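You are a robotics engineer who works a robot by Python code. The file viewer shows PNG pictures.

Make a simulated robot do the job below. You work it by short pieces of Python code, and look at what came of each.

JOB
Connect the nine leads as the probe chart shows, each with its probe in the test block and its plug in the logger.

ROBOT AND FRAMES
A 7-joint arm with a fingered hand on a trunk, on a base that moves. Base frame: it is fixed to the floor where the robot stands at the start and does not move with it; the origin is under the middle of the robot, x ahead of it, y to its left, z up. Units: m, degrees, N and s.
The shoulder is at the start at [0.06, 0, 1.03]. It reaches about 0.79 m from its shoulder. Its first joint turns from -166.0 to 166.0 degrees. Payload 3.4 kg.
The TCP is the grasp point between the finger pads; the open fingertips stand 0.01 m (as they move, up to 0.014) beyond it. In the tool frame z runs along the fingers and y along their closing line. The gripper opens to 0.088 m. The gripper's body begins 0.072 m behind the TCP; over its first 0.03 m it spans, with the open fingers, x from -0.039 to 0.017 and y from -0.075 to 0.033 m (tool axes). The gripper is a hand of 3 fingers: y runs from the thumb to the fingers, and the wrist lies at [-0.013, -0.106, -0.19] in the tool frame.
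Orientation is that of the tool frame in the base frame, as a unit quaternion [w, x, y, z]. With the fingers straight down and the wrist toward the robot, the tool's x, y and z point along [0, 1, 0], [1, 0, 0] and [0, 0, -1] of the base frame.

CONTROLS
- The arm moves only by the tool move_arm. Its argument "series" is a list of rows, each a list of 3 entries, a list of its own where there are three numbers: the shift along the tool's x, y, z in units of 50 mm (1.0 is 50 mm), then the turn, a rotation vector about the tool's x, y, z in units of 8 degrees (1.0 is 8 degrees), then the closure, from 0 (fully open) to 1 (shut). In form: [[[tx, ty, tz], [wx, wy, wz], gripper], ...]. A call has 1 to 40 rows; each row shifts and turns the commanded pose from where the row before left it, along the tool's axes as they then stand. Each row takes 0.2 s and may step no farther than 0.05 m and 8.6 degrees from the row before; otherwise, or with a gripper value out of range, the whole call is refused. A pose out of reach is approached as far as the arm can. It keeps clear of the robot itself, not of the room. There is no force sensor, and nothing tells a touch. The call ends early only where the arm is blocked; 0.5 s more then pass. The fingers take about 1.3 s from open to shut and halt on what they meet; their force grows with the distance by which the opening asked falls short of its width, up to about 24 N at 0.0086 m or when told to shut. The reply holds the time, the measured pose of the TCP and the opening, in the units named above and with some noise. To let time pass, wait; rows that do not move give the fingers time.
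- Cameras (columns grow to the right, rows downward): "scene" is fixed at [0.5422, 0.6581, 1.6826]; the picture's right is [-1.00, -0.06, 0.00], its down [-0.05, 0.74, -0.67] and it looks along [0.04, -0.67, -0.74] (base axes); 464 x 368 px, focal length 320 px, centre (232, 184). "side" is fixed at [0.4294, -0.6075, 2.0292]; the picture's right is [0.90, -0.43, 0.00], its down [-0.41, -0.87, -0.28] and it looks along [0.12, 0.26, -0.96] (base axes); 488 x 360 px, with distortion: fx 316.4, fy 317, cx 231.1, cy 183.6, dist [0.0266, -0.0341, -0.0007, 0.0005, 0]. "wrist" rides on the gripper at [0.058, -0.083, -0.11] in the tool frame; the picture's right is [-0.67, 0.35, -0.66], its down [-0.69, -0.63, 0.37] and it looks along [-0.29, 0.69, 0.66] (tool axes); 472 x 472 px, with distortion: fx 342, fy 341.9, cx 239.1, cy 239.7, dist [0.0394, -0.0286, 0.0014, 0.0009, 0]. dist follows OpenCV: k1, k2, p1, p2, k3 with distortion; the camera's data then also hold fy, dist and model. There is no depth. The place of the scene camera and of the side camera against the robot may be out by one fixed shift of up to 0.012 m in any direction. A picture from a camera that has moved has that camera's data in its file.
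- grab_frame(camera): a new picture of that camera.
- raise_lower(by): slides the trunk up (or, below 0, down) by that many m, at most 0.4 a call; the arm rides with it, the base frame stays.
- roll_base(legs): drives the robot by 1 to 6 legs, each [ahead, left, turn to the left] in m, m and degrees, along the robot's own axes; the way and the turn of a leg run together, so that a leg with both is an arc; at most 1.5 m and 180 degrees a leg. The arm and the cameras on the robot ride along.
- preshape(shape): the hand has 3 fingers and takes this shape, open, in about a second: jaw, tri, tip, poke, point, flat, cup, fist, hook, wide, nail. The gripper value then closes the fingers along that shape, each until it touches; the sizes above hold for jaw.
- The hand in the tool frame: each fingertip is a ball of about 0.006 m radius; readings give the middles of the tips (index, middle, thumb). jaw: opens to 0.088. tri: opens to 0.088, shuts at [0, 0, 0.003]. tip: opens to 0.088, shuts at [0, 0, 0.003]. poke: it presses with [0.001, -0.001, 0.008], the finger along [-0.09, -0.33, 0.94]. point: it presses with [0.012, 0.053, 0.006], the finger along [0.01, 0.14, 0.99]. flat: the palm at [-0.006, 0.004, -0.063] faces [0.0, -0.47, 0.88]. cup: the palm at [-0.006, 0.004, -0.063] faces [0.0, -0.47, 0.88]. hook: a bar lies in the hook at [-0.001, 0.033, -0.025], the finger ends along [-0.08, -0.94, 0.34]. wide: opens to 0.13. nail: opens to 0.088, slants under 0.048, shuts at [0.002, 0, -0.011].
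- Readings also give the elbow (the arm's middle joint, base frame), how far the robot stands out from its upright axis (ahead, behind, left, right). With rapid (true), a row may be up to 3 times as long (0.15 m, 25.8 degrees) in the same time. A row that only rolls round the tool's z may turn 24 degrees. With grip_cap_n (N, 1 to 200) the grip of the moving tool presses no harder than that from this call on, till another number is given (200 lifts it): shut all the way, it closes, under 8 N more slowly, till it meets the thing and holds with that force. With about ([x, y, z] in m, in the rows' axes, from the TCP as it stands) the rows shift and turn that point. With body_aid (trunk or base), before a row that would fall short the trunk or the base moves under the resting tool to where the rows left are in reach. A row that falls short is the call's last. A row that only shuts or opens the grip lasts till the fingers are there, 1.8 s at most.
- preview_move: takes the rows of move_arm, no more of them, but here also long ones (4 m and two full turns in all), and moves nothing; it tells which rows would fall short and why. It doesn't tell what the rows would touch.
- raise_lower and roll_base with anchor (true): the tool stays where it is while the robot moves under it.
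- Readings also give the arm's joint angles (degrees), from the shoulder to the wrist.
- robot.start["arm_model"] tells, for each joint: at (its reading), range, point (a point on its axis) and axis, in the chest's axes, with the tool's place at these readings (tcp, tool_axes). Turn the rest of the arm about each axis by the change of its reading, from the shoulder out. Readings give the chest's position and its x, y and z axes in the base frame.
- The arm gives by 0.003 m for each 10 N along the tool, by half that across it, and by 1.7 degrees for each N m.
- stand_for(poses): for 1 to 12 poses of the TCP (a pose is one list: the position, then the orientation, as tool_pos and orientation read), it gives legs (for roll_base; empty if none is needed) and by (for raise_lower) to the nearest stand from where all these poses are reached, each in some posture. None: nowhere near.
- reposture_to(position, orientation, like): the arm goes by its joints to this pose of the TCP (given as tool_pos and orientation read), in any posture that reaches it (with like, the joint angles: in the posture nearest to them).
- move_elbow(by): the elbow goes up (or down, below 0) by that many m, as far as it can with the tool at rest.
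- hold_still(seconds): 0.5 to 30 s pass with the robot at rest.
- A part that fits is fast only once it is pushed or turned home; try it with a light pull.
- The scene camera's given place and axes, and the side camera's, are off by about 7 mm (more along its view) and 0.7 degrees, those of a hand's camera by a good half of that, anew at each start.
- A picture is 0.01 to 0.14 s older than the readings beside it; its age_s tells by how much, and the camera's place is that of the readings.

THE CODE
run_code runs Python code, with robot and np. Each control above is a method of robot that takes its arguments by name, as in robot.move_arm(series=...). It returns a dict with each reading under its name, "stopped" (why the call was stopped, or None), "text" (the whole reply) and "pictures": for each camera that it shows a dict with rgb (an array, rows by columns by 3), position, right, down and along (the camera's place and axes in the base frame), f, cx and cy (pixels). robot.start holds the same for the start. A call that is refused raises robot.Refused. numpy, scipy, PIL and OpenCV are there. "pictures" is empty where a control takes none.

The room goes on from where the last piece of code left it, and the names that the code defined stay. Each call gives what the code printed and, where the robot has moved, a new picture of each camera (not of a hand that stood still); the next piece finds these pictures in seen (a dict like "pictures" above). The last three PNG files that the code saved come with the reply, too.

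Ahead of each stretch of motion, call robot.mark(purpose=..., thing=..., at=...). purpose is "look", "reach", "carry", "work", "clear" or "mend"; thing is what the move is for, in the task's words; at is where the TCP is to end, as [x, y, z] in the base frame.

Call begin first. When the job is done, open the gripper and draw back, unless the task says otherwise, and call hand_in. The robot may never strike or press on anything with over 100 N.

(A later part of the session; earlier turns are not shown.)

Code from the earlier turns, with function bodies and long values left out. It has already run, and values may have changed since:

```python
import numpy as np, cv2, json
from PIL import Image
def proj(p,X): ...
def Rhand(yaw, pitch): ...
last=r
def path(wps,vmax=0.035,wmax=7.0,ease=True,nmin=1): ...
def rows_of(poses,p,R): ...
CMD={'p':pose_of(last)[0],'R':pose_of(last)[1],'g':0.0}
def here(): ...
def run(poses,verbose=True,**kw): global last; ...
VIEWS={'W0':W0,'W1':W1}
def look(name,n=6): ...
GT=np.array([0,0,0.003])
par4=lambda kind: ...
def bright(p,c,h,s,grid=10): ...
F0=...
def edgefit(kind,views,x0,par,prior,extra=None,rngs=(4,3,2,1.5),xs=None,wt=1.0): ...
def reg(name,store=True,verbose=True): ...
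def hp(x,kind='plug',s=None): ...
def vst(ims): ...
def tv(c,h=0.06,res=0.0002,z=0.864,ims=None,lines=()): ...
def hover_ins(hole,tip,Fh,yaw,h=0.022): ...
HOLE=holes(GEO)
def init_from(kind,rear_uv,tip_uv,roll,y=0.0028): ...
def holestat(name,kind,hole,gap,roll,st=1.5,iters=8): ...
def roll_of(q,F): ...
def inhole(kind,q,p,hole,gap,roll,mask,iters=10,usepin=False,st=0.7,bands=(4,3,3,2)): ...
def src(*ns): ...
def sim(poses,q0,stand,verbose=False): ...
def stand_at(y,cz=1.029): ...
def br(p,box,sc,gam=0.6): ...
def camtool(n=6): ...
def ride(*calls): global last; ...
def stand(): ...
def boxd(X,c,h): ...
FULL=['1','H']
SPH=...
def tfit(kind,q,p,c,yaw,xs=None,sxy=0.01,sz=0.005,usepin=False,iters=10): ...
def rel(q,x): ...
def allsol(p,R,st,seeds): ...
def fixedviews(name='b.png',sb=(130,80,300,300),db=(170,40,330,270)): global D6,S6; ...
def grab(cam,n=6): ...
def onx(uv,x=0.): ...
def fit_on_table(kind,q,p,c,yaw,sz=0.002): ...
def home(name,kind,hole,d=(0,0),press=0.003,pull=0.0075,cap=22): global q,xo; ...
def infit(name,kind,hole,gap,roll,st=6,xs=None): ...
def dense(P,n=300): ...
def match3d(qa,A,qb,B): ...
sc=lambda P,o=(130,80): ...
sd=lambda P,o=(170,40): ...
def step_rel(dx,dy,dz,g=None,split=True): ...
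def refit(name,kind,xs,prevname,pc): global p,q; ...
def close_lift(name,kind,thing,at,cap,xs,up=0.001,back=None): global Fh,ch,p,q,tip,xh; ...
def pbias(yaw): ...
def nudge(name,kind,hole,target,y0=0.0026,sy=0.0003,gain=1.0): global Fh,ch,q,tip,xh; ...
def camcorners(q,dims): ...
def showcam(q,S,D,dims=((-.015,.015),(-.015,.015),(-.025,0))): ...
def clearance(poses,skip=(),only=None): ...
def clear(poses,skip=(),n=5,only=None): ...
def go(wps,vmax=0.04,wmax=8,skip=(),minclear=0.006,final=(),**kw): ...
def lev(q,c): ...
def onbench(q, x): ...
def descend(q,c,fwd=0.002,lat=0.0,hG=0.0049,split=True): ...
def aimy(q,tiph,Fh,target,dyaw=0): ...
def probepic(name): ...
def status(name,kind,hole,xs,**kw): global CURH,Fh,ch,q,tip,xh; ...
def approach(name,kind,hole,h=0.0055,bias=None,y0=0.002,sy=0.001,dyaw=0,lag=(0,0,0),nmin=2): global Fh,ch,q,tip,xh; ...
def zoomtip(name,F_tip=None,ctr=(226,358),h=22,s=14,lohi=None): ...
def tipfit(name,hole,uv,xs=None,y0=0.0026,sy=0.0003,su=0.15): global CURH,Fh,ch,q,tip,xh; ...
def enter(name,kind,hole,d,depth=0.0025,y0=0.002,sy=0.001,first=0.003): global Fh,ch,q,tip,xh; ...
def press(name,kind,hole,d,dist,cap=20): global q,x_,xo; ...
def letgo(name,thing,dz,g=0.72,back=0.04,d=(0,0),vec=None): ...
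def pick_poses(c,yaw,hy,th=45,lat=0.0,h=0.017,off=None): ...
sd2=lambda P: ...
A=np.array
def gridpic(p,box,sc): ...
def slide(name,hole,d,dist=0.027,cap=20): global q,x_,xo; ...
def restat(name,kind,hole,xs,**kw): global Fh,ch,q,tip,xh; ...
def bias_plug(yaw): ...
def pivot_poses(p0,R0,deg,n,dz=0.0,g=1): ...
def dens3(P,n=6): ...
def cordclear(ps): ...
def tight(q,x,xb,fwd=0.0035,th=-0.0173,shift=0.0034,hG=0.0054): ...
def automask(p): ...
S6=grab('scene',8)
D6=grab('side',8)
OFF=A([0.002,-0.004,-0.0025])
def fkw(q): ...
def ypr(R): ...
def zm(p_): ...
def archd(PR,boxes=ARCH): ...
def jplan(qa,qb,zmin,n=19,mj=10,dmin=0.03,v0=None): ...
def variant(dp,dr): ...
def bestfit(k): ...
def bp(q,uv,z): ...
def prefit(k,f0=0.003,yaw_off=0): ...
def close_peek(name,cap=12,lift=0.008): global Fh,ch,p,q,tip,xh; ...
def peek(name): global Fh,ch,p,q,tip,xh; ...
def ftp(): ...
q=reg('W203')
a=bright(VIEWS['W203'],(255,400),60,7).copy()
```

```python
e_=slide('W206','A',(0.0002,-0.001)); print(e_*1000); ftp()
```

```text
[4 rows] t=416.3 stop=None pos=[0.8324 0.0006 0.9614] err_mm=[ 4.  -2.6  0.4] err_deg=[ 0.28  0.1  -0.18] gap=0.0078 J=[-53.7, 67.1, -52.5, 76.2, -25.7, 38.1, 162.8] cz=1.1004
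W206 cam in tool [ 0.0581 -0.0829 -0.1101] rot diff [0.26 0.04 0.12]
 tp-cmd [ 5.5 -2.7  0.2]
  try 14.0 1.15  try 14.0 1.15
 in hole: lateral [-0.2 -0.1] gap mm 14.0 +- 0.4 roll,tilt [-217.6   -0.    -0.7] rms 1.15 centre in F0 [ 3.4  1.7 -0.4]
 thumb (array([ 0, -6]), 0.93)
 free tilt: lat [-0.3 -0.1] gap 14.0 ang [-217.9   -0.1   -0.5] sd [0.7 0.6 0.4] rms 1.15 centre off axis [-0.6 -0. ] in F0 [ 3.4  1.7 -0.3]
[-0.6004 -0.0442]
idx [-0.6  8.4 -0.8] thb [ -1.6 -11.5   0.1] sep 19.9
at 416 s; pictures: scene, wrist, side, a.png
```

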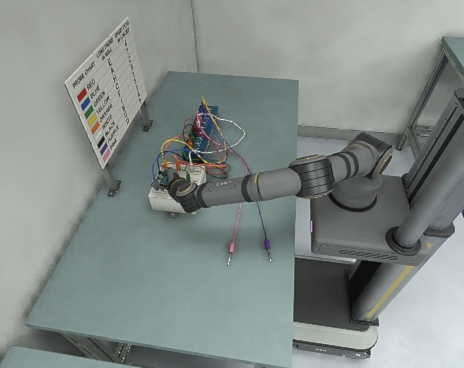

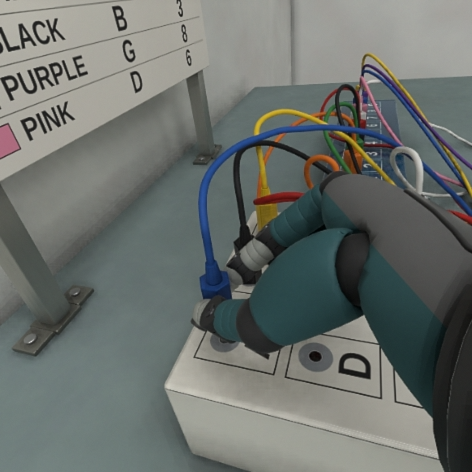

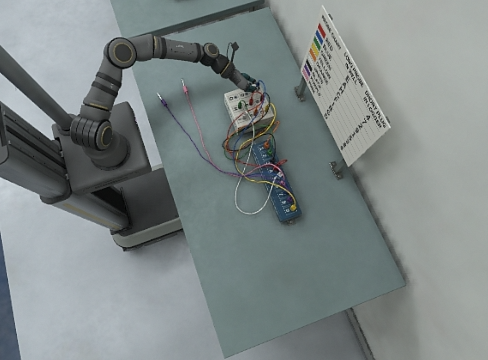

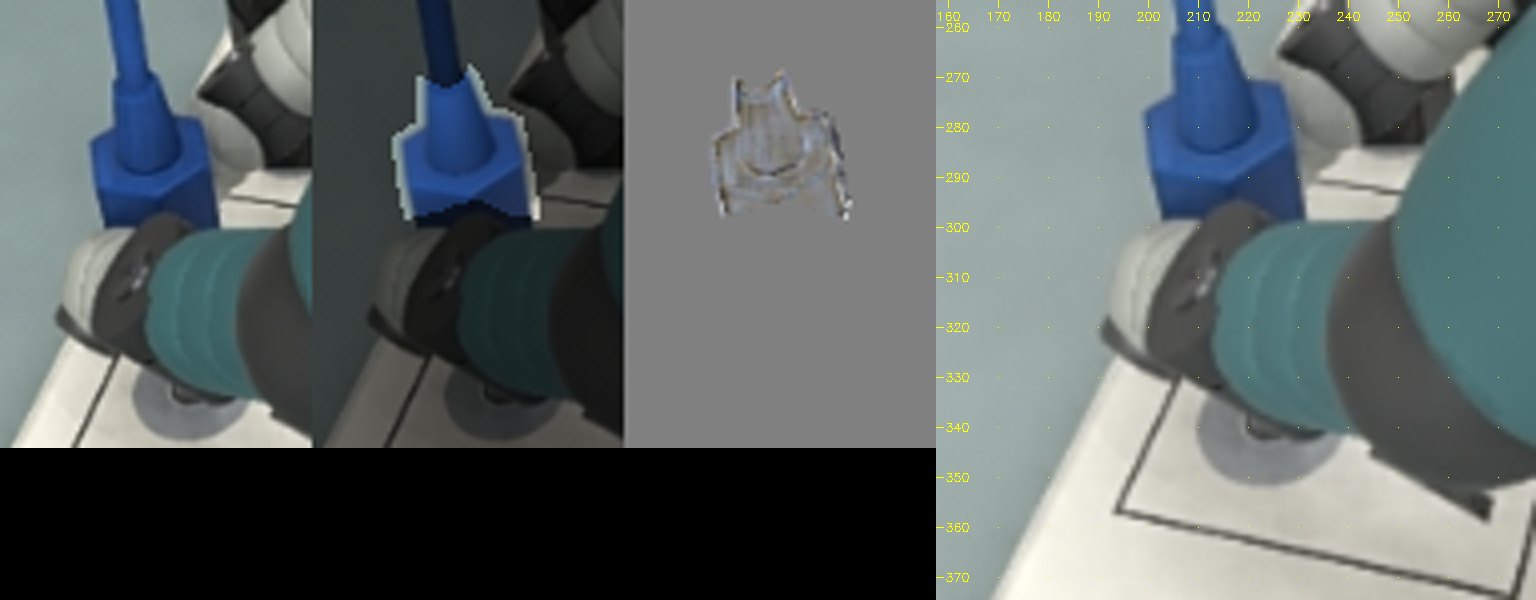

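```python
press('W207','probe','A',(0.001,0.0002),0.0185,cap=24); ftp()
```

```text
[3 rows] t=417.3 stop=None pos=[0.8325 0.0006 0.9469] err_mm=[ 3.1 -2.8  4.4] err_deg=[ 0.17 -0.05 -0.23] gap=0.0071 J=[-53.8, 70.4, -53.6, 75.0, -22.8, 37.3, 162.8] cz=1.1007
W207 cam in tool [ 0.0596 -0.0829 -0.1078] rot diff [ 0.19 -0.03  0.07]
 tp-cmd [ 5.7 -3.   4. ]
  try 0.0 1.28  try 0.0 1.28
 in hole: lateral [0. 0.] gap mm 0.0 +- 0.3 roll,tilt [-216.8    0.1    0.6] rms 1.28 centre in F0 [2.5 1.6 0.1]
 thumb (array([ 1, -7]), 0.93)
 free tilt: lat [-0.2 -0. ] gap -0.2 ang [-216.8    0.3    0.7] sd [0.7 0.7 0.4] rms 1.28 centre off axis [ 0.3 -0.2] in F0 [ 2.7  1.8 -0. ]
idx [-0.6  8.4 -0.8] thb [-1.1 -9.9  0.4] sep 18.3
at 417 s; pictures: scene, wrist, side, a.png
```

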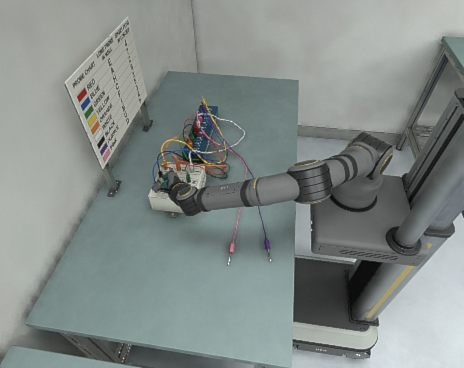

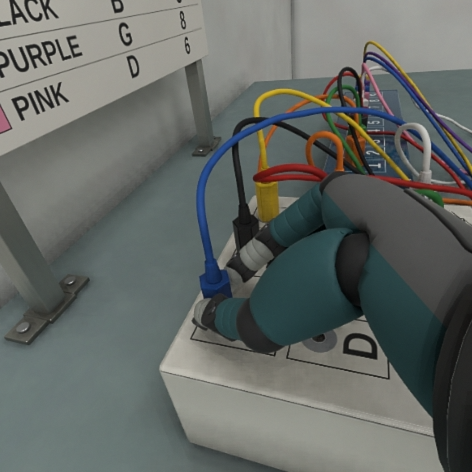

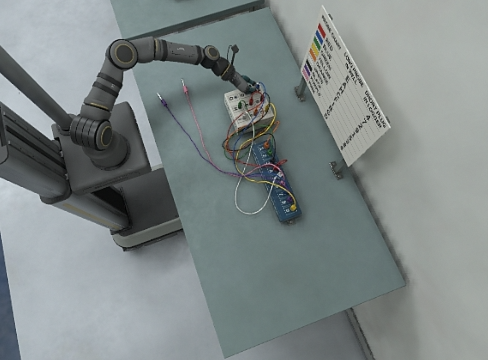

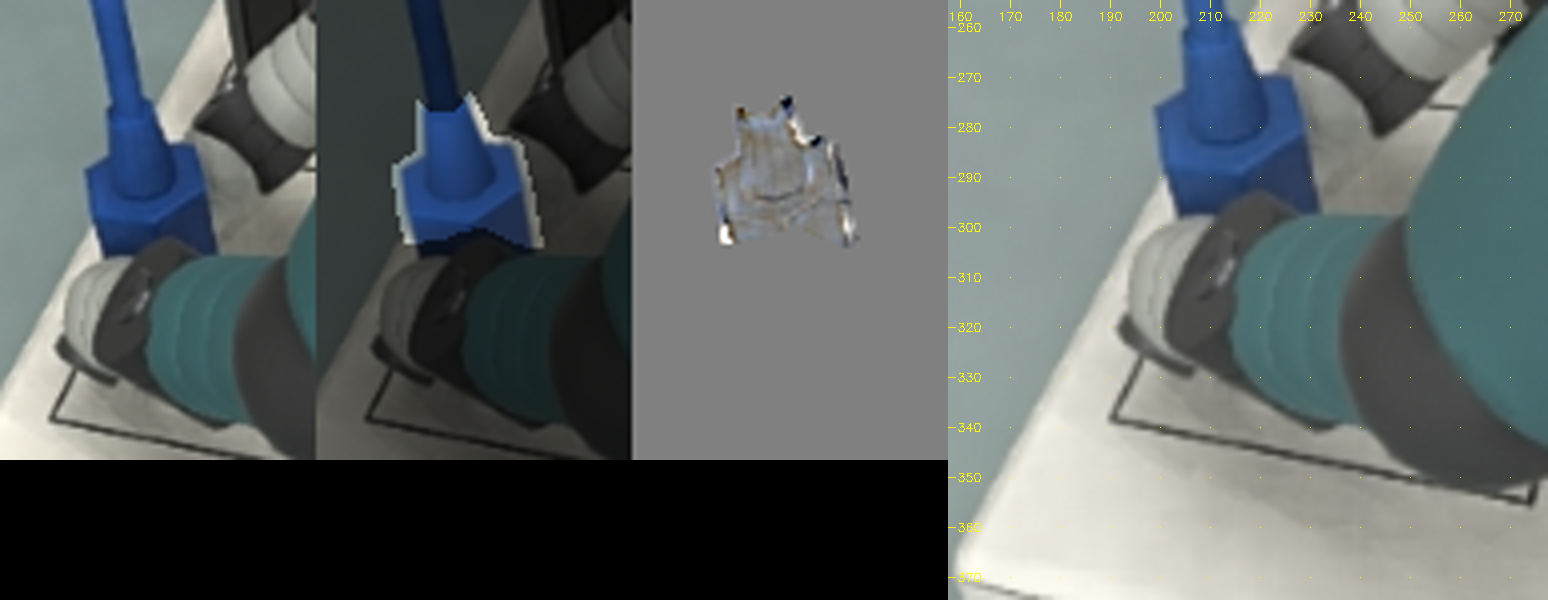

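```python
q=letgo('W208','blue lead probe',0.005,g=0.74,vec=(-0.042,0.012,0.05))
x_,c_,F_=infit('W208','probe','A',0.0,-217); FULL.append('A')
fixedviews('b.png',sb=(130,60,300,300))
Image.fromarray(tv((0.53,0.13),0.11,0.0003,0.866,ims=(S6,D6))).save('a.png')
```

```text
[6 rows] t=419.8 stop=None pos=[0.7911 0.0121 0.9971] err_mm=[ 3.7 -3.3 -0.4] err_deg=[ 0.23  0.11 -0.08] gap=0.023 J=[-65.8, 61.0, -60.8, 89.4, -21.1, 36.3, 158.7] cz=1.1002
W208 cam in tool [ 0.0588 -0.0832 -0.1084] rot diff [0.15 0.12 0.  ]
W208 reg 14 feats {} d [0.5 0.2 0. ] [0.02 0.04 0.  ] sd [0.1 0.1 0.2] tp-cmd [ 5.8 -3.5 -0.5]
 free tilt: lat [-0.4  0.8] gap -0.7 ang [-215.4    1.7    1.3] sd [0.7 0.5 0.4] rms 1.36 centre off axis [ 0.3 -0.2] in F0 [ 59.2   3.2 -36.3]
at 420 s; pictures: scene, wrist, side, b.png, a.png
```

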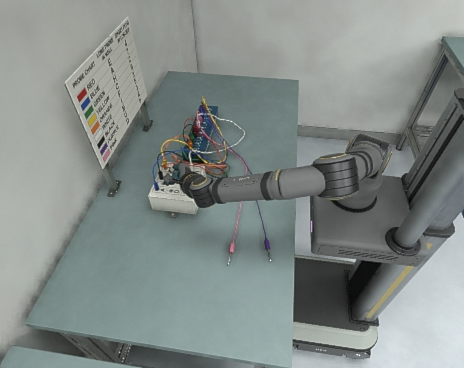

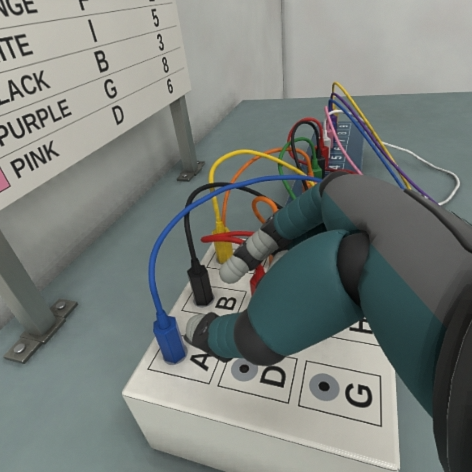

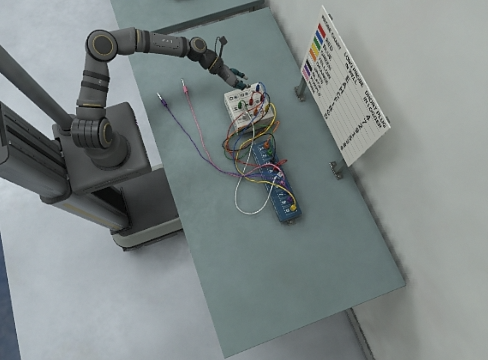

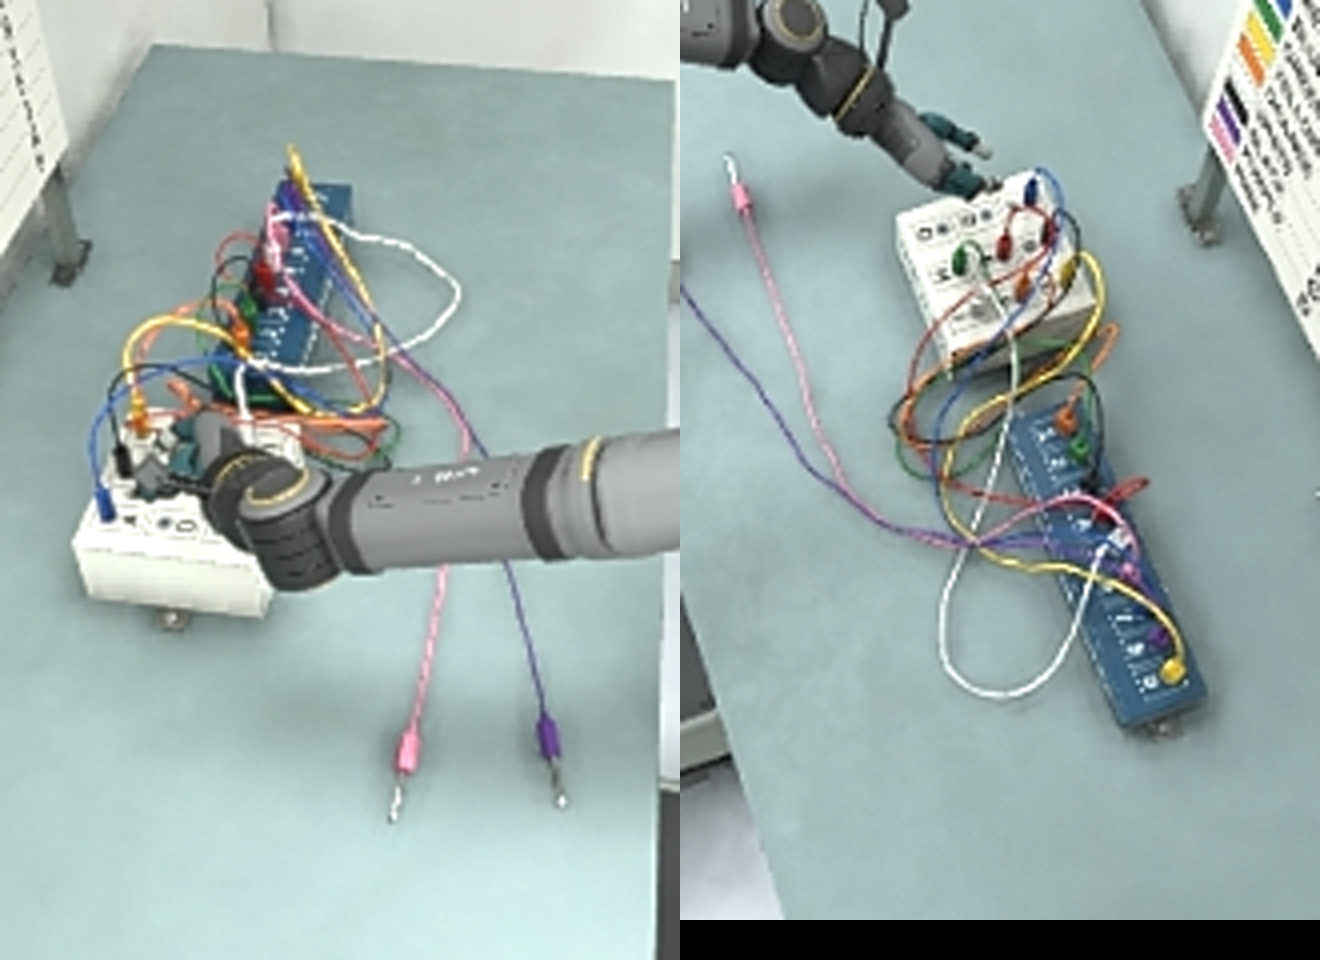

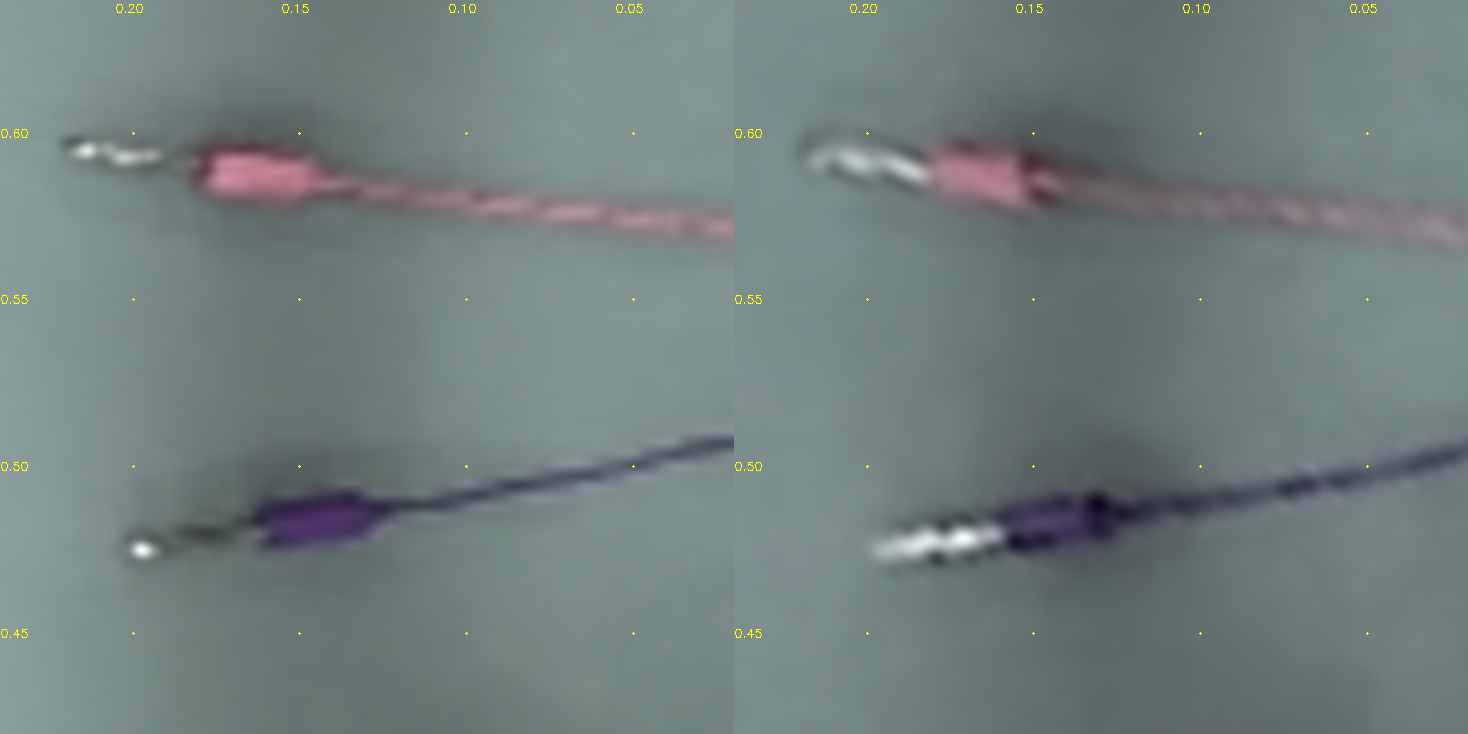

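```python
OFF[:]=[0.005,0.0,0.0005]
cb=A([0.5846,0.1672]); ph,pg,Rg=pick_poses(cb,82.6,82.6,h=0.016,lat=0.001)
wps=[(A([0.69,0.07,1.02]),Rhand(-35,62),0.76),(A([0.605,0.135,0.97]),Rhand(-72,105),0.77),(ph+[0,-0.002,0.024],Rg,0.77),(ph,Rg,0.77)]
ps=path([here()]+wps,vmax=0.045,wmax=8); fin=[(pg,Rg,0.77)]; clear(ps); clear(fin,only=[k for k in SPH if k!='tcp'])
D=archd([(a,b) for a,b,g in ps]); print([(round(d.min()*1000),list(SPH)[d.argmin()]) for d in D])
print(len(ps),robot.preview_move(series=rows_of(ps+fin,CMD['p'],CMD['R']))['text']); r=sim(ps+fin,last['joint angles'],stand(),True)
```

```text
clear mm: [(15, 'tcp', 'table', 18), (25, 'thumb2', 'table', 18), (34, 'index', 'table', 18), (34, 'cam', 'block', 18), (39, 'thumb', 'table', 18)]
clear mm: [(9, 'thumb2', 'table', 0), (18, 'index', 'table', 0), (23, 'thumb', 'table', 0), (28, 'mid2', 'table', 0), (30, 'mid', 'table', 0)]
[(-9, 'index'), (2, 'index'), (14, 'index'), (35, 'index'), (55, 'index'), (73, 'index'), (90, 'index'), (106, 'index'), (114, 'tcp'), (121, 'tcp'), (109, 'cam'), (89, 'cam'), (68, 'cam'), (47, 'cam'), (33, 'cam'), (26, 'cam'), (10, 'wrist'), (-9, 'wrist'), (-9, 'wrist')]
19 every row is in reach
fingertips at the last pose, as now bent (base frame): [[0.566, 0.168, 0.865], [0.584, 0.139, 0.901], [0.603, 0.162, 0.865]]
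[0.776 0.022 1.002] [-68.  58. -60.  90. -20.  41. 157.] 0.0 [0.36 0.19 1.22]
[0.753 0.033 1.009] [-67.  54. -58.  87. -17.  52. 154.] 0.0 [0.35 0.18 1.24]
[0.732 0.045 1.015] [-67.  52. -55.  84. -14.  62. 152.] 0.0 [0.35 0.17 1.25]
[0.713 0.056 1.018] [-65.  51. -53.  79. -10.  72. 150.] 0.0 [0.36 0.17 1.25]
[0.695 0.066 1.02 ] [-62.  51. -52.  74.  -7.  81. 150.] 0.0 [0.36 0.16 1.25]
[0.68  0.076 1.019] [-60.  51. -50.  71.  -2.  88. 149.] 0.0 [0.37 0.16 1.25]
[0.666 0.086 1.016] [-57.  51. -48.  68.   2.  94. 150.] 0.0 [0.38 0.15 1.25]
[0.653 0.096 1.011] [-55.  51. -46.  66.   7.  99. 151.] 0.0 [0.38 0.14 1.25]
[0.641 0.106 1.004] [-52.  51. -44.  65.  12. 102. 152.] 0.0 [0.39 0.14 1.25]
[0.629 0.115 0.995] [-49.  51. -42.  65.  17. 105. 154.] 0.0 [0.4  0.13 1.24]
[0.619 0.123 0.986] [-47.  52. -40.  65.  22. 107. 155.] 0.0 [0.4  0.12 1.24]
[0.611 0.13  0.977] [-44.  52. -38.  66.  28. 108. 157.] 0.0 [0.41 0.12 1.24]
[0.603 0.136 0.968] [-41.  52. -37.  68.  33. 108. 157.] 0.0 [0.42 0.11 1.24]
[0.597 0.142 0.96 ] [-40.  50. -36.  74.  38. 105. 156.] 0.0 [0.41 0.1  1.25]
[0.59  0.146 0.951] [-38.  48. -34.  80.  43. 103. 155.] 0.0 [0.41 0.1  1.25]
[0.585 0.15  0.94 ] [-36.  48. -33.  85.  48. 100. 152.] 0.0 [0.42 0.09 1.25]
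[0.581 0.154 0.925] [-33.  48. -31.  89.  53.  98. 149.] 0.0 [0.42 0.08 1.25]
[0.58  0.158 0.904] [-30.  51. -29.  92.  59.  96. 145.] 0.0 [0.43 0.07 1.24]
[0.58  0.16  0.883] [-30.  54. -28.  91.  60.  94. 143.] 0.0 [0.44 0.08 1.23]
[0.58  0.163 0.867] [-30.  56. -27.  90.  61.  93. 142.] 0.0 [0.44 0.08 1.22]
at 420 s; pictures: scene, wrist, side
```

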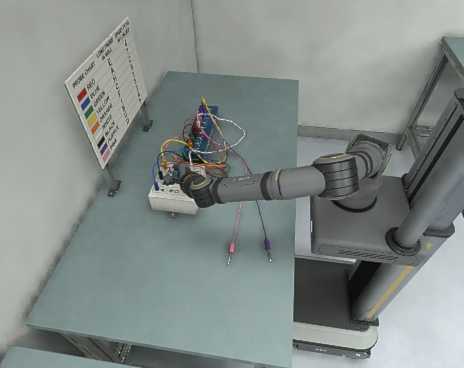

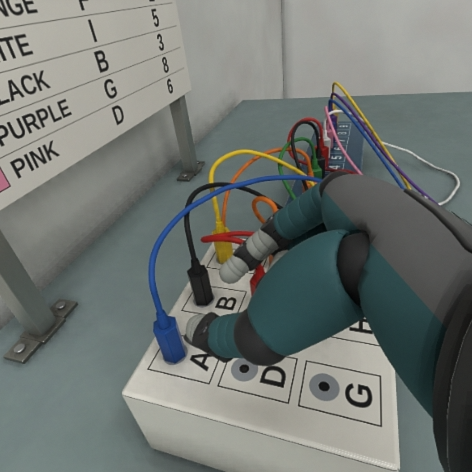

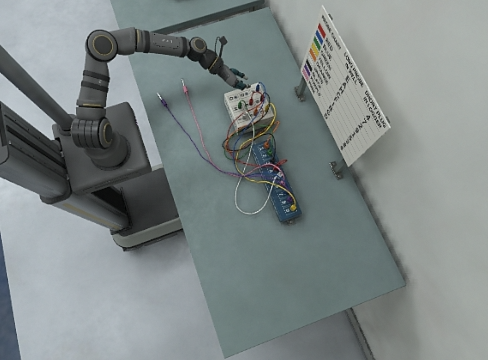

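```python
robot.mark(purpose='reach',thing='pink lead probe',at=list(pg))
go(wps,vmax=0.045,final=fin)
p=look('W209',10); q=reg('W209'); pc=CMD['p'].copy()
x,a=fit_on_table('probe',q,p,cb,82.6); print(x,lev(q,x)[0]*1000)
Image.fromarray(vst([a,bright(p,(200,310),70,5)])).save('a.png')
```

```text
clear mm: [(15, 'tcp', 'table', 18), (25, 'thumb2', 'table', 18), (34, 'index', 'table', 18), (34, 'cam', 'block', 18), (39, 'thumb', 'table', 18)]
clear mm: [(9, 'thumb2', 'table', 0), (18, 'index', 'table', 0), (23, 'thumb', 'table', 0), (28, 'mid2', 'table', 0), (30, 'mid', 'table', 0)]
[19 rows] t=424.2 stop=None pos=[0.5857 0.1591 0.8831] err_mm=[ 6.  -0.9  0.5] err_deg=[ 0.31  0.51 -0.46] gap=0.0206 J=[-29.0, 54.8, -28.0, 88.6, 60.2, 95.5, 144.1] cz=1.1001
W209 cam in tool [ 0.0575 -0.0845 -0.1124] rot diff [ 0.08  0.09 -0.05]
W209 no features; tp-cmd [ 7.1 -2.6  2.7]
edge [ 0.5853  0.1675  0.8671 82.7948] 0.15 84  photo [ 0.5855  0.1674  0.8672 82.3843] sd [0.0003 0.0006 0.0003 0.1816] rms 1.39
[ 0.5855  0.1674  0.8672 82.3843] [  7.573    2.5805 -15.9508]
at 424 s; pictures: scene, wrist, side, a.png
```

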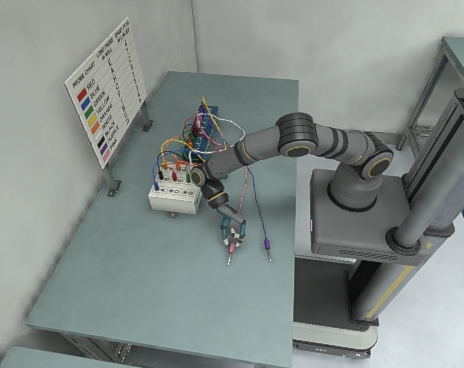

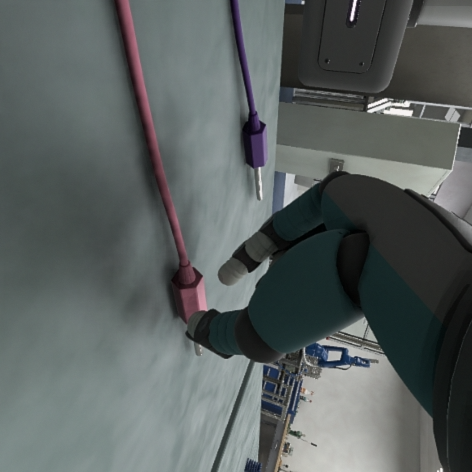

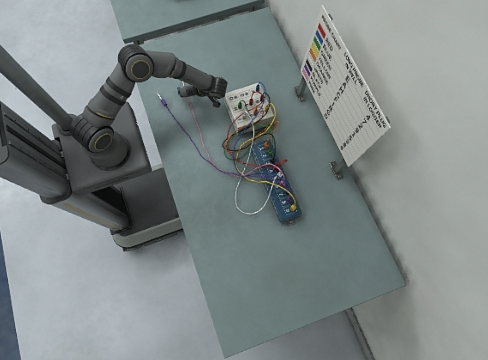

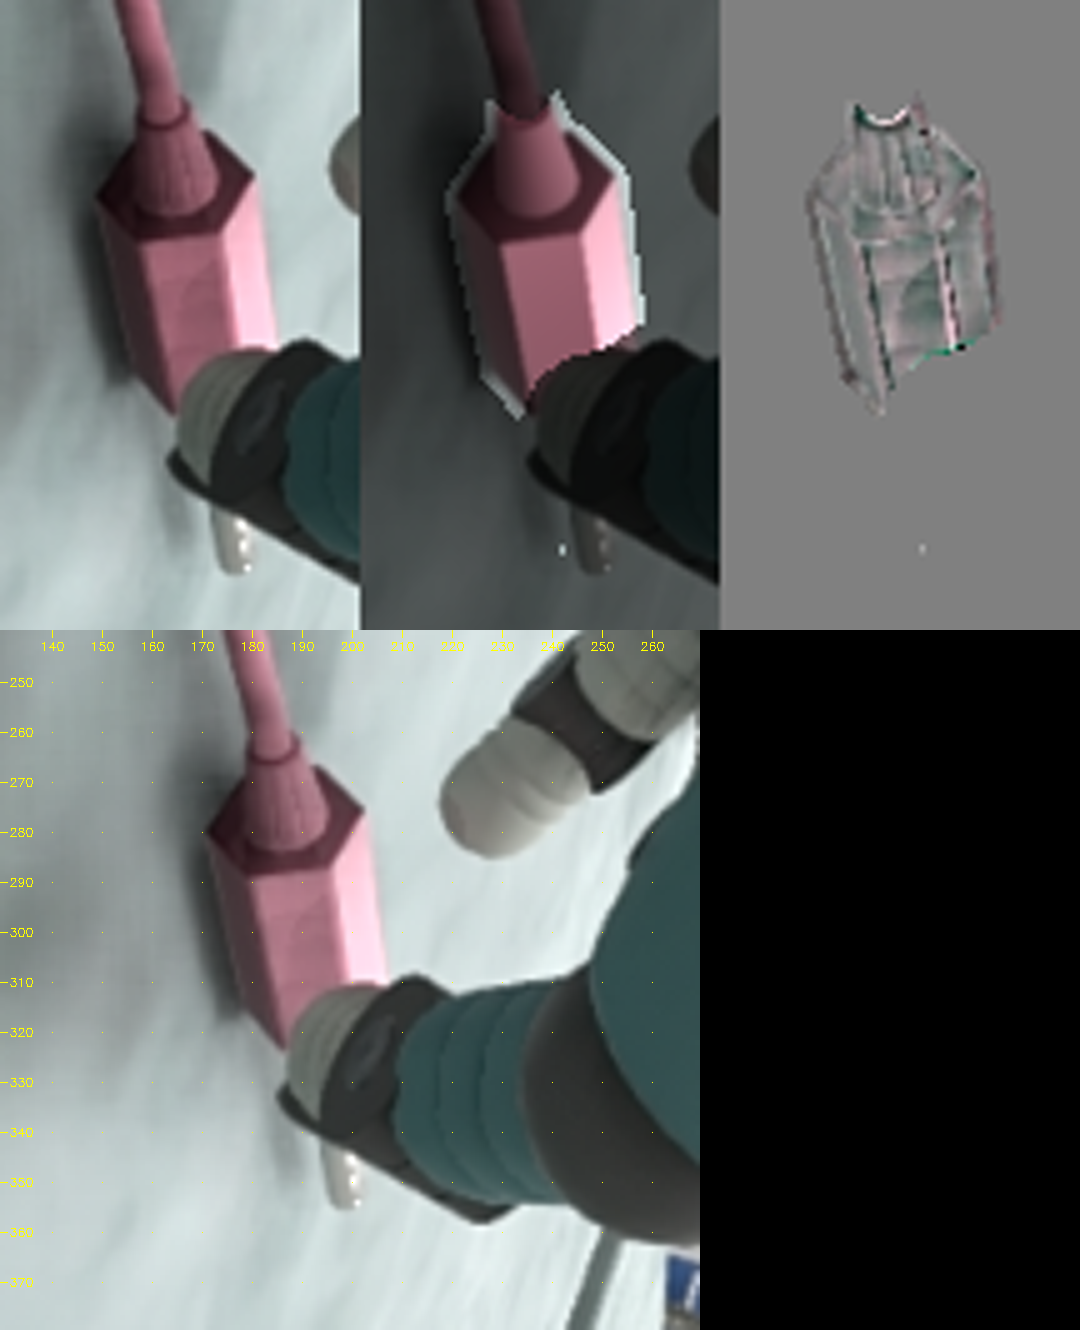

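```python
descend(q,x,fwd=0.004,lat=0.0014,hG=0.0055); ftp()
o=refit('W210','probe',[x],'W209',pc)
```

```text
end relative to pinch [  7.6   2.6 -16. ]
step [-0.7  3.7  0. ] -17.0
clear mm: [(8, 'thumb2', 'table', 1), (17, 'index', 'table', 1)]
[2 rows] t=425.0 stop=None pos=[0.5814 0.1639 0.8691] err_mm=[2.4 0.2 3.4] err_deg=[ 0.37  0.22 -0.4 ] gap=0.0206 J=[-29.1, 56.6, -27.0, 88.6, 61.0, 93.8, 143.2] cz=1.1002
idx [ 0.6 16.4  0.2] thb [  0.8 -17.5   1.6] sep 33.9
W210 cam in tool [ 0.0597 -0.0849 -0.1099] rot diff [0.08 0.04 0.02]
 lag change [-3.1  1.4 -0.5]
photo [ 0.5818  0.1689  0.8666 84.2998] sd [0.0007 0.0011 0.0003 0.9007] rms 1.96
centre in F0 [4.1 2.  0.8]
at 425 s; pictures: scene, wrist, side, a.png
```

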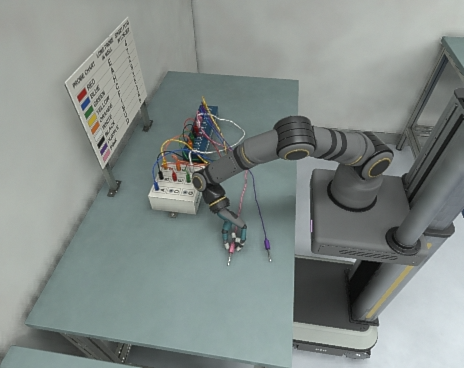

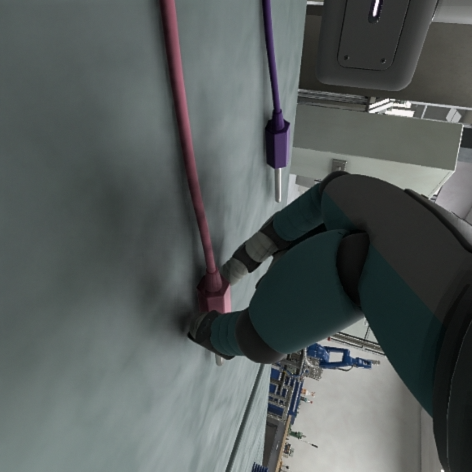

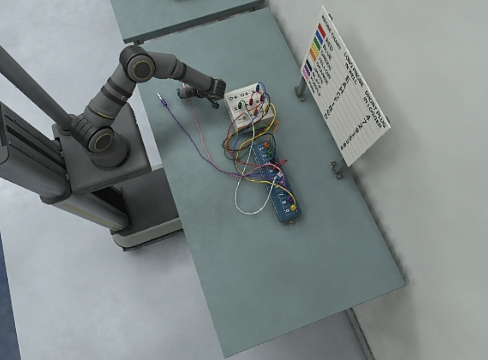

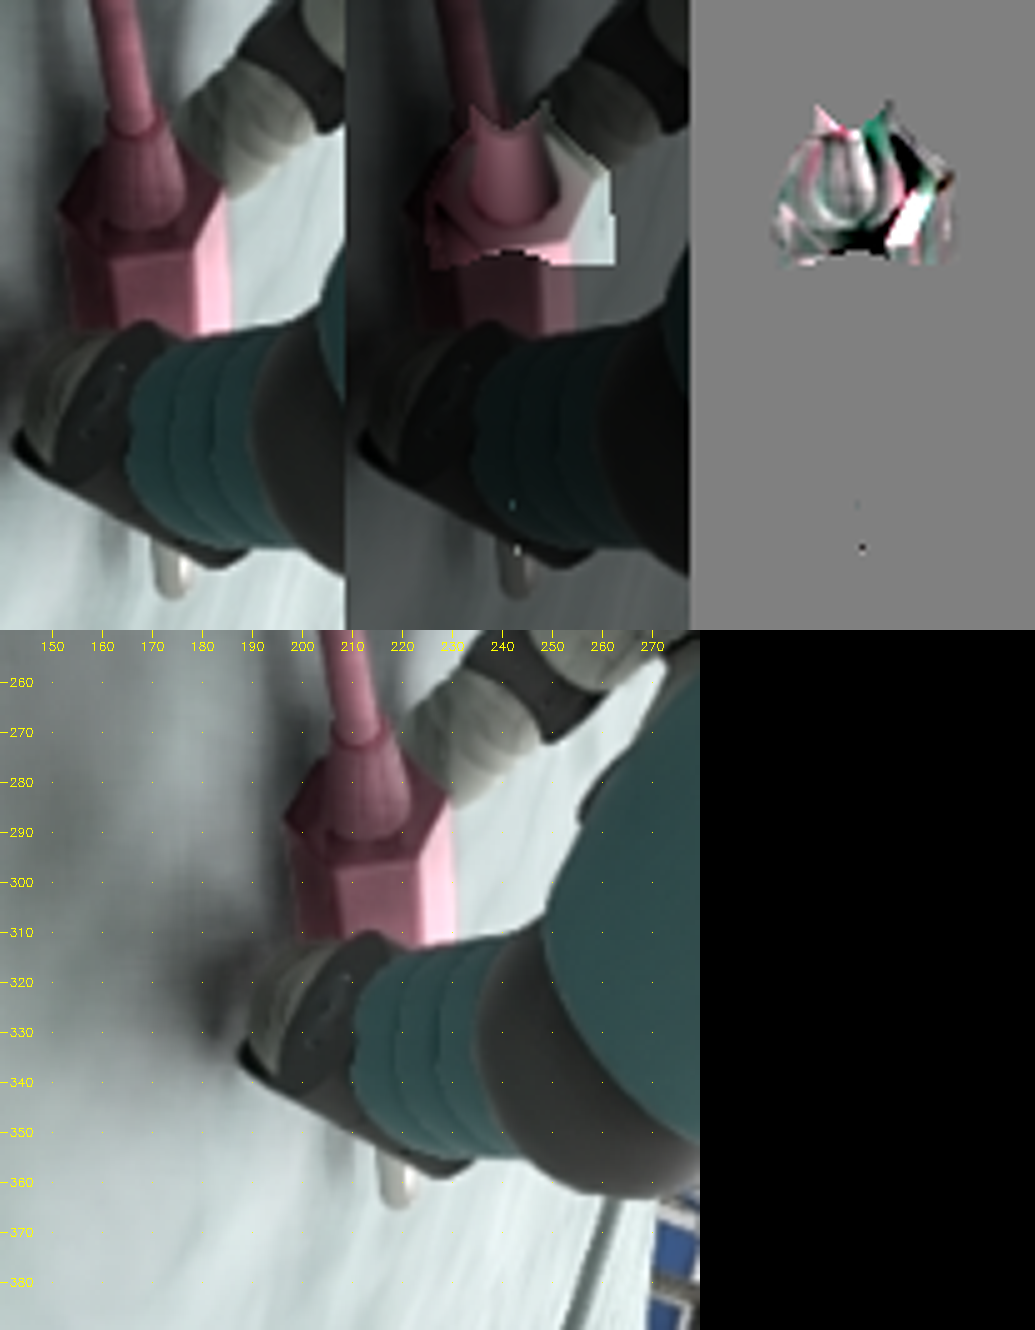

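```python
r_,xx,yy=lev(q,x); c0=q['tp']+q['tR']@GT+xx*0.0045+yy*0.0005+[0,0,-0.0012]
m=automask(p); xe,sd,e,n=edgefit('probe',[(q,p,m)],np.r_[c0,82.5],par4('probe'),[.002,.002,.0015,3],rngs=(3,2,1.5)); print(lev(q,xe)[0]*1000,e,n)
x2,a=tfit('probe',q,p,c0[:2],82.5,xs=xe,sxy=0.002,sz=0.002); print(lev(q,x2)[0]*1000); Image.fromarray(a).save('a.png')
```

```text
[ 4.3627  0.1248 -1.4863] 0.15442114818684977 44
photo [ 0.5841  0.1681  0.8645 81.1918] sd [0.0006 0.001  0.0003 0.8285] rms 1.42
[ 3.5496 -0.4232 -1.2059]
at 425 s; pictures: a.png
```

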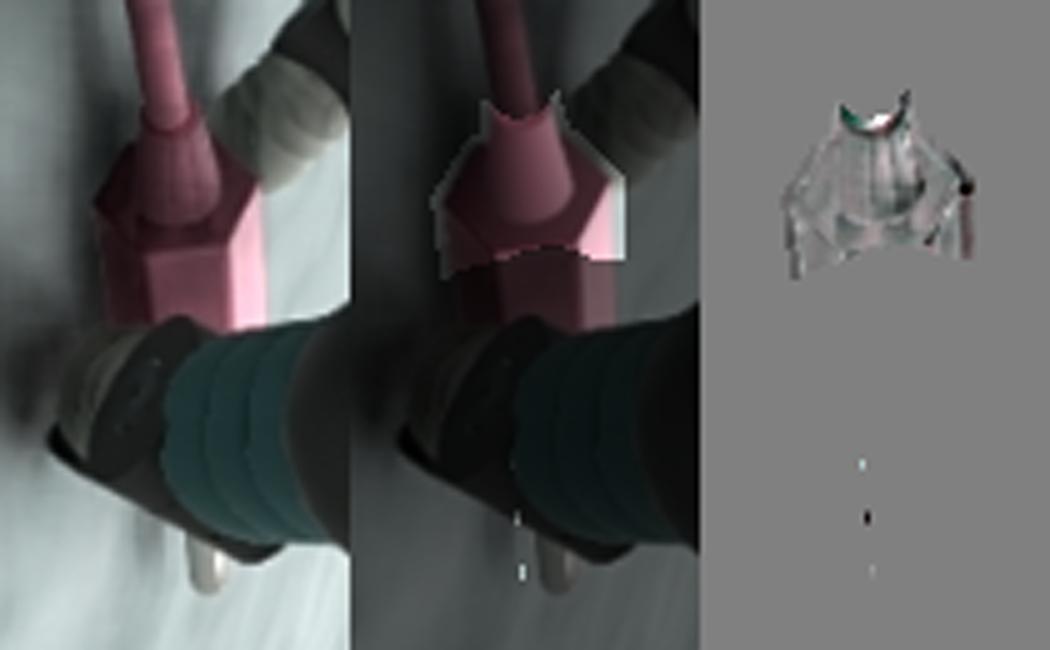

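```python
p0,R0,g=here(); up=A([0,0,1.])
run([(p0-yy*0.0032,R0,0.85),(p0-yy*0.0032,R0,1.0)],grip_cap_n=14); ftp()
peek('W211')
```

```text
[2 rows] t=426.1 stop=None pos=[0.5835 0.1636 0.8699] err_mm=[1.3 0.3 4.2] err_deg=[ 0.57  0.54 -0.35] gap=0.0131 J=[-28.7, 57.1, -26.9, 87.6, 61.0, 94.3, 143.6] cz=1.1001
idx [-1.3 10.1 -0.6] thb [-0.4 -9.9  0.6] sep 20.0
W211 cam in tool [ 0.0589 -0.085  -0.1102] rot diff [ 0.11 -0.11  0.11]
mm [0.5 0.9 1. ] deg [-40.1   0.4   0.5] sd [1.2 0.9 0.4] [0.9 0.1 0.4] rms 1.47 tip [54.5  1.2  0.5]
mm [2.4 2.3 0.4] deg [14.4  0.3 -0.3] sd [1.1 0.8 0.4] [0.4 0.2 0.3] rms 1.38 tip [56.4  2.1  0.1]
mm [2.2 2.1 0.4] deg [14.5  0.3 -0.2] sd [1.1 0.8 0.4] [0.4 0.2 0.3] rms 1.38 tip [56.1  2.   0.1]
at 426 s; pictures: scene, wrist, side, a.png
```

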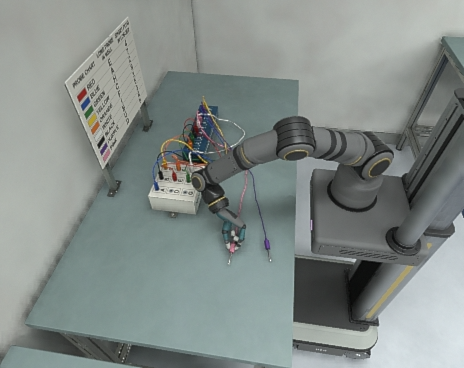

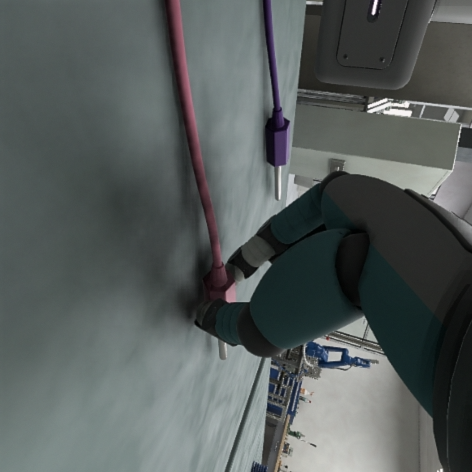

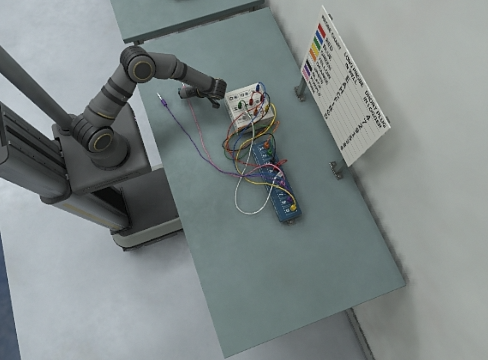

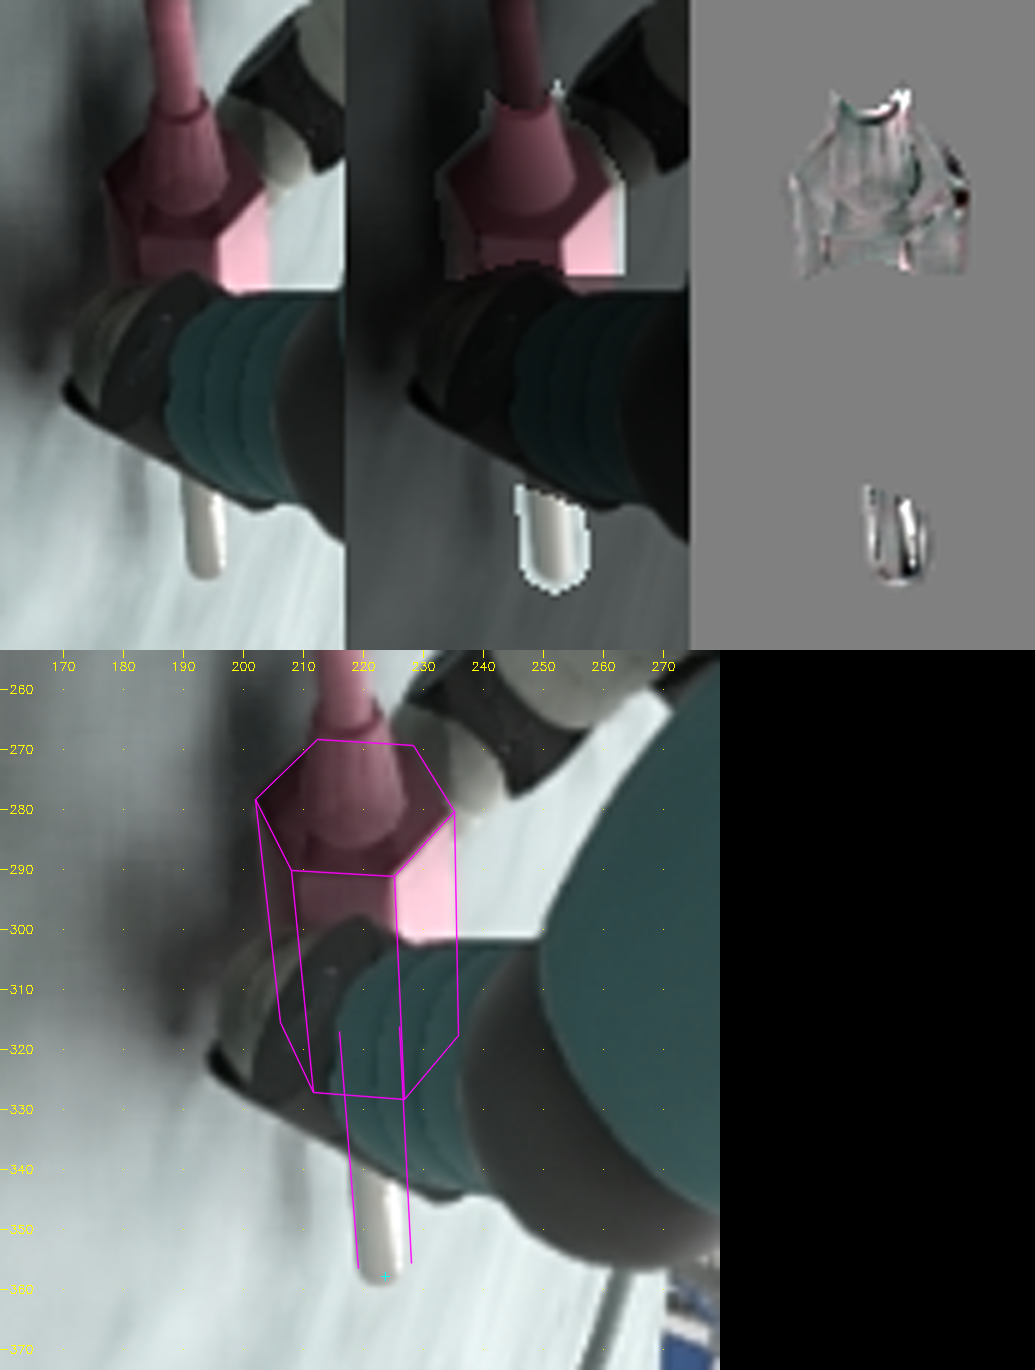

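```python
xg=A([0.005,0.0026,0.0,24,-7,-2.]); ch,Fh,s_=hp(xg,'probe'); tip=ch+Fh[:,0]*(s_['L']/2+s_['pin'])
OFF[:]=[0.0065,-0.0015,-0.002]
p0,R0,g=here(); b=-(R0@F0)[:,0]
pi_,Ri=hover_ins('D',tip,Fh,-14,0.024)
lift=[(p0+[0,0,0.009],R0,1),(p0+b*0.003+[0,0,0.025],R0,1)]
wps=[(p0+b*0.012+[0,0,0.055],R0,1),(A([0.582,0.08,1.01]),Rhand(-72,104),1),(A([0.625,-0.02,1.11]),Rhand(-44,70),1),(A([0.725,-0.025,1.10]),Rhand(-23,46),1),(pi_+[-0.004,-0.003,0.035],Ri,1),(pi_,Ri,1)]
ps=lift+path([lift[-1]]+wps,vmax=0.033,wmax=7); fin=[(pi_+[0,0,-0.068],Ri,1)]
m=min(clear(ps[1:]),clear(fin,only=[k for k in SPH if k!='tcp']))
t=robot.preview_move(series=rows_of(ps+fin,CMD['p'],CMD['R']))['text']; print(len(ps),t)
assert 'every row is in reach' in t and m>0.006
robot.mark(purpose='carry',thing='pink lead probe',at=list(pi_+[0,0,-0.064]))
run(ps); ftp()
q,xh,ch,Fh,tip=status('W212','probe','D',xg,y0=0.0026,sy=0.0003)
fixedviews('b.png',sb=(130,60,300,300))
```

```text
clear mm: [(23, 'tcp', 'table', 0), (33, 'cam', 'block', 0), (33, 'thumb2', 'table', 0), (42, 'index', 'table', 0), (47, 'thumb', 'table', 0)]
clear mm: [(11, 'index', 'H', 0), (14, 'mid', 'H', 0), (18, 'thumb2', 'block', 0), (23, 'mid', 'block', 0), (25, 'mid2', 'block', 0)]
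24 every row is in reach
fingertips at the last pose, as now bent (base frame): [[0.787, -0.004, 0.946], [0.749, 0.02, 0.97], [0.79, 0.015, 0.944]]
[24 rows] t=431.6 stop=None pos=[0.7867 0.0051 1.0146] err_mm=[ 3.9 -2.3 -0.3] err_deg=[-0.    0.32 -0.22] gap=0.0121 J=[-58.8, 53.4, -50.5, 84.9, -32.0, 47.5, 164.0] cz=1.1002
idx [-1.3 10.1 -0.6] thb [ -2.8 -11.2  -1. ] sep 21.3
W212 cam in tool [ 0.0579 -0.0844 -0.1085] rot diff [0.05 0.11 0.16]
 tp-cmd [ 6.2 -1.6 -0.8]
mm [ 2.9  2.5 -0.3] deg [34.5 -5.4 -3.7] sd [0.4 0.3 0.1] [1.1 0.2 0.1] rms 1.69 tip [56.5 -2.2  3.5]
  W212 tip-hole [ 2.   1.  27.3] axis [ 0.042  0.018 -0.999] sight line meets top at [  7.6 -16.3] thumb (array([-4, -6]), 0.89)
at 432 s; pictures: scene, wrist, side, a.png, b.png
```

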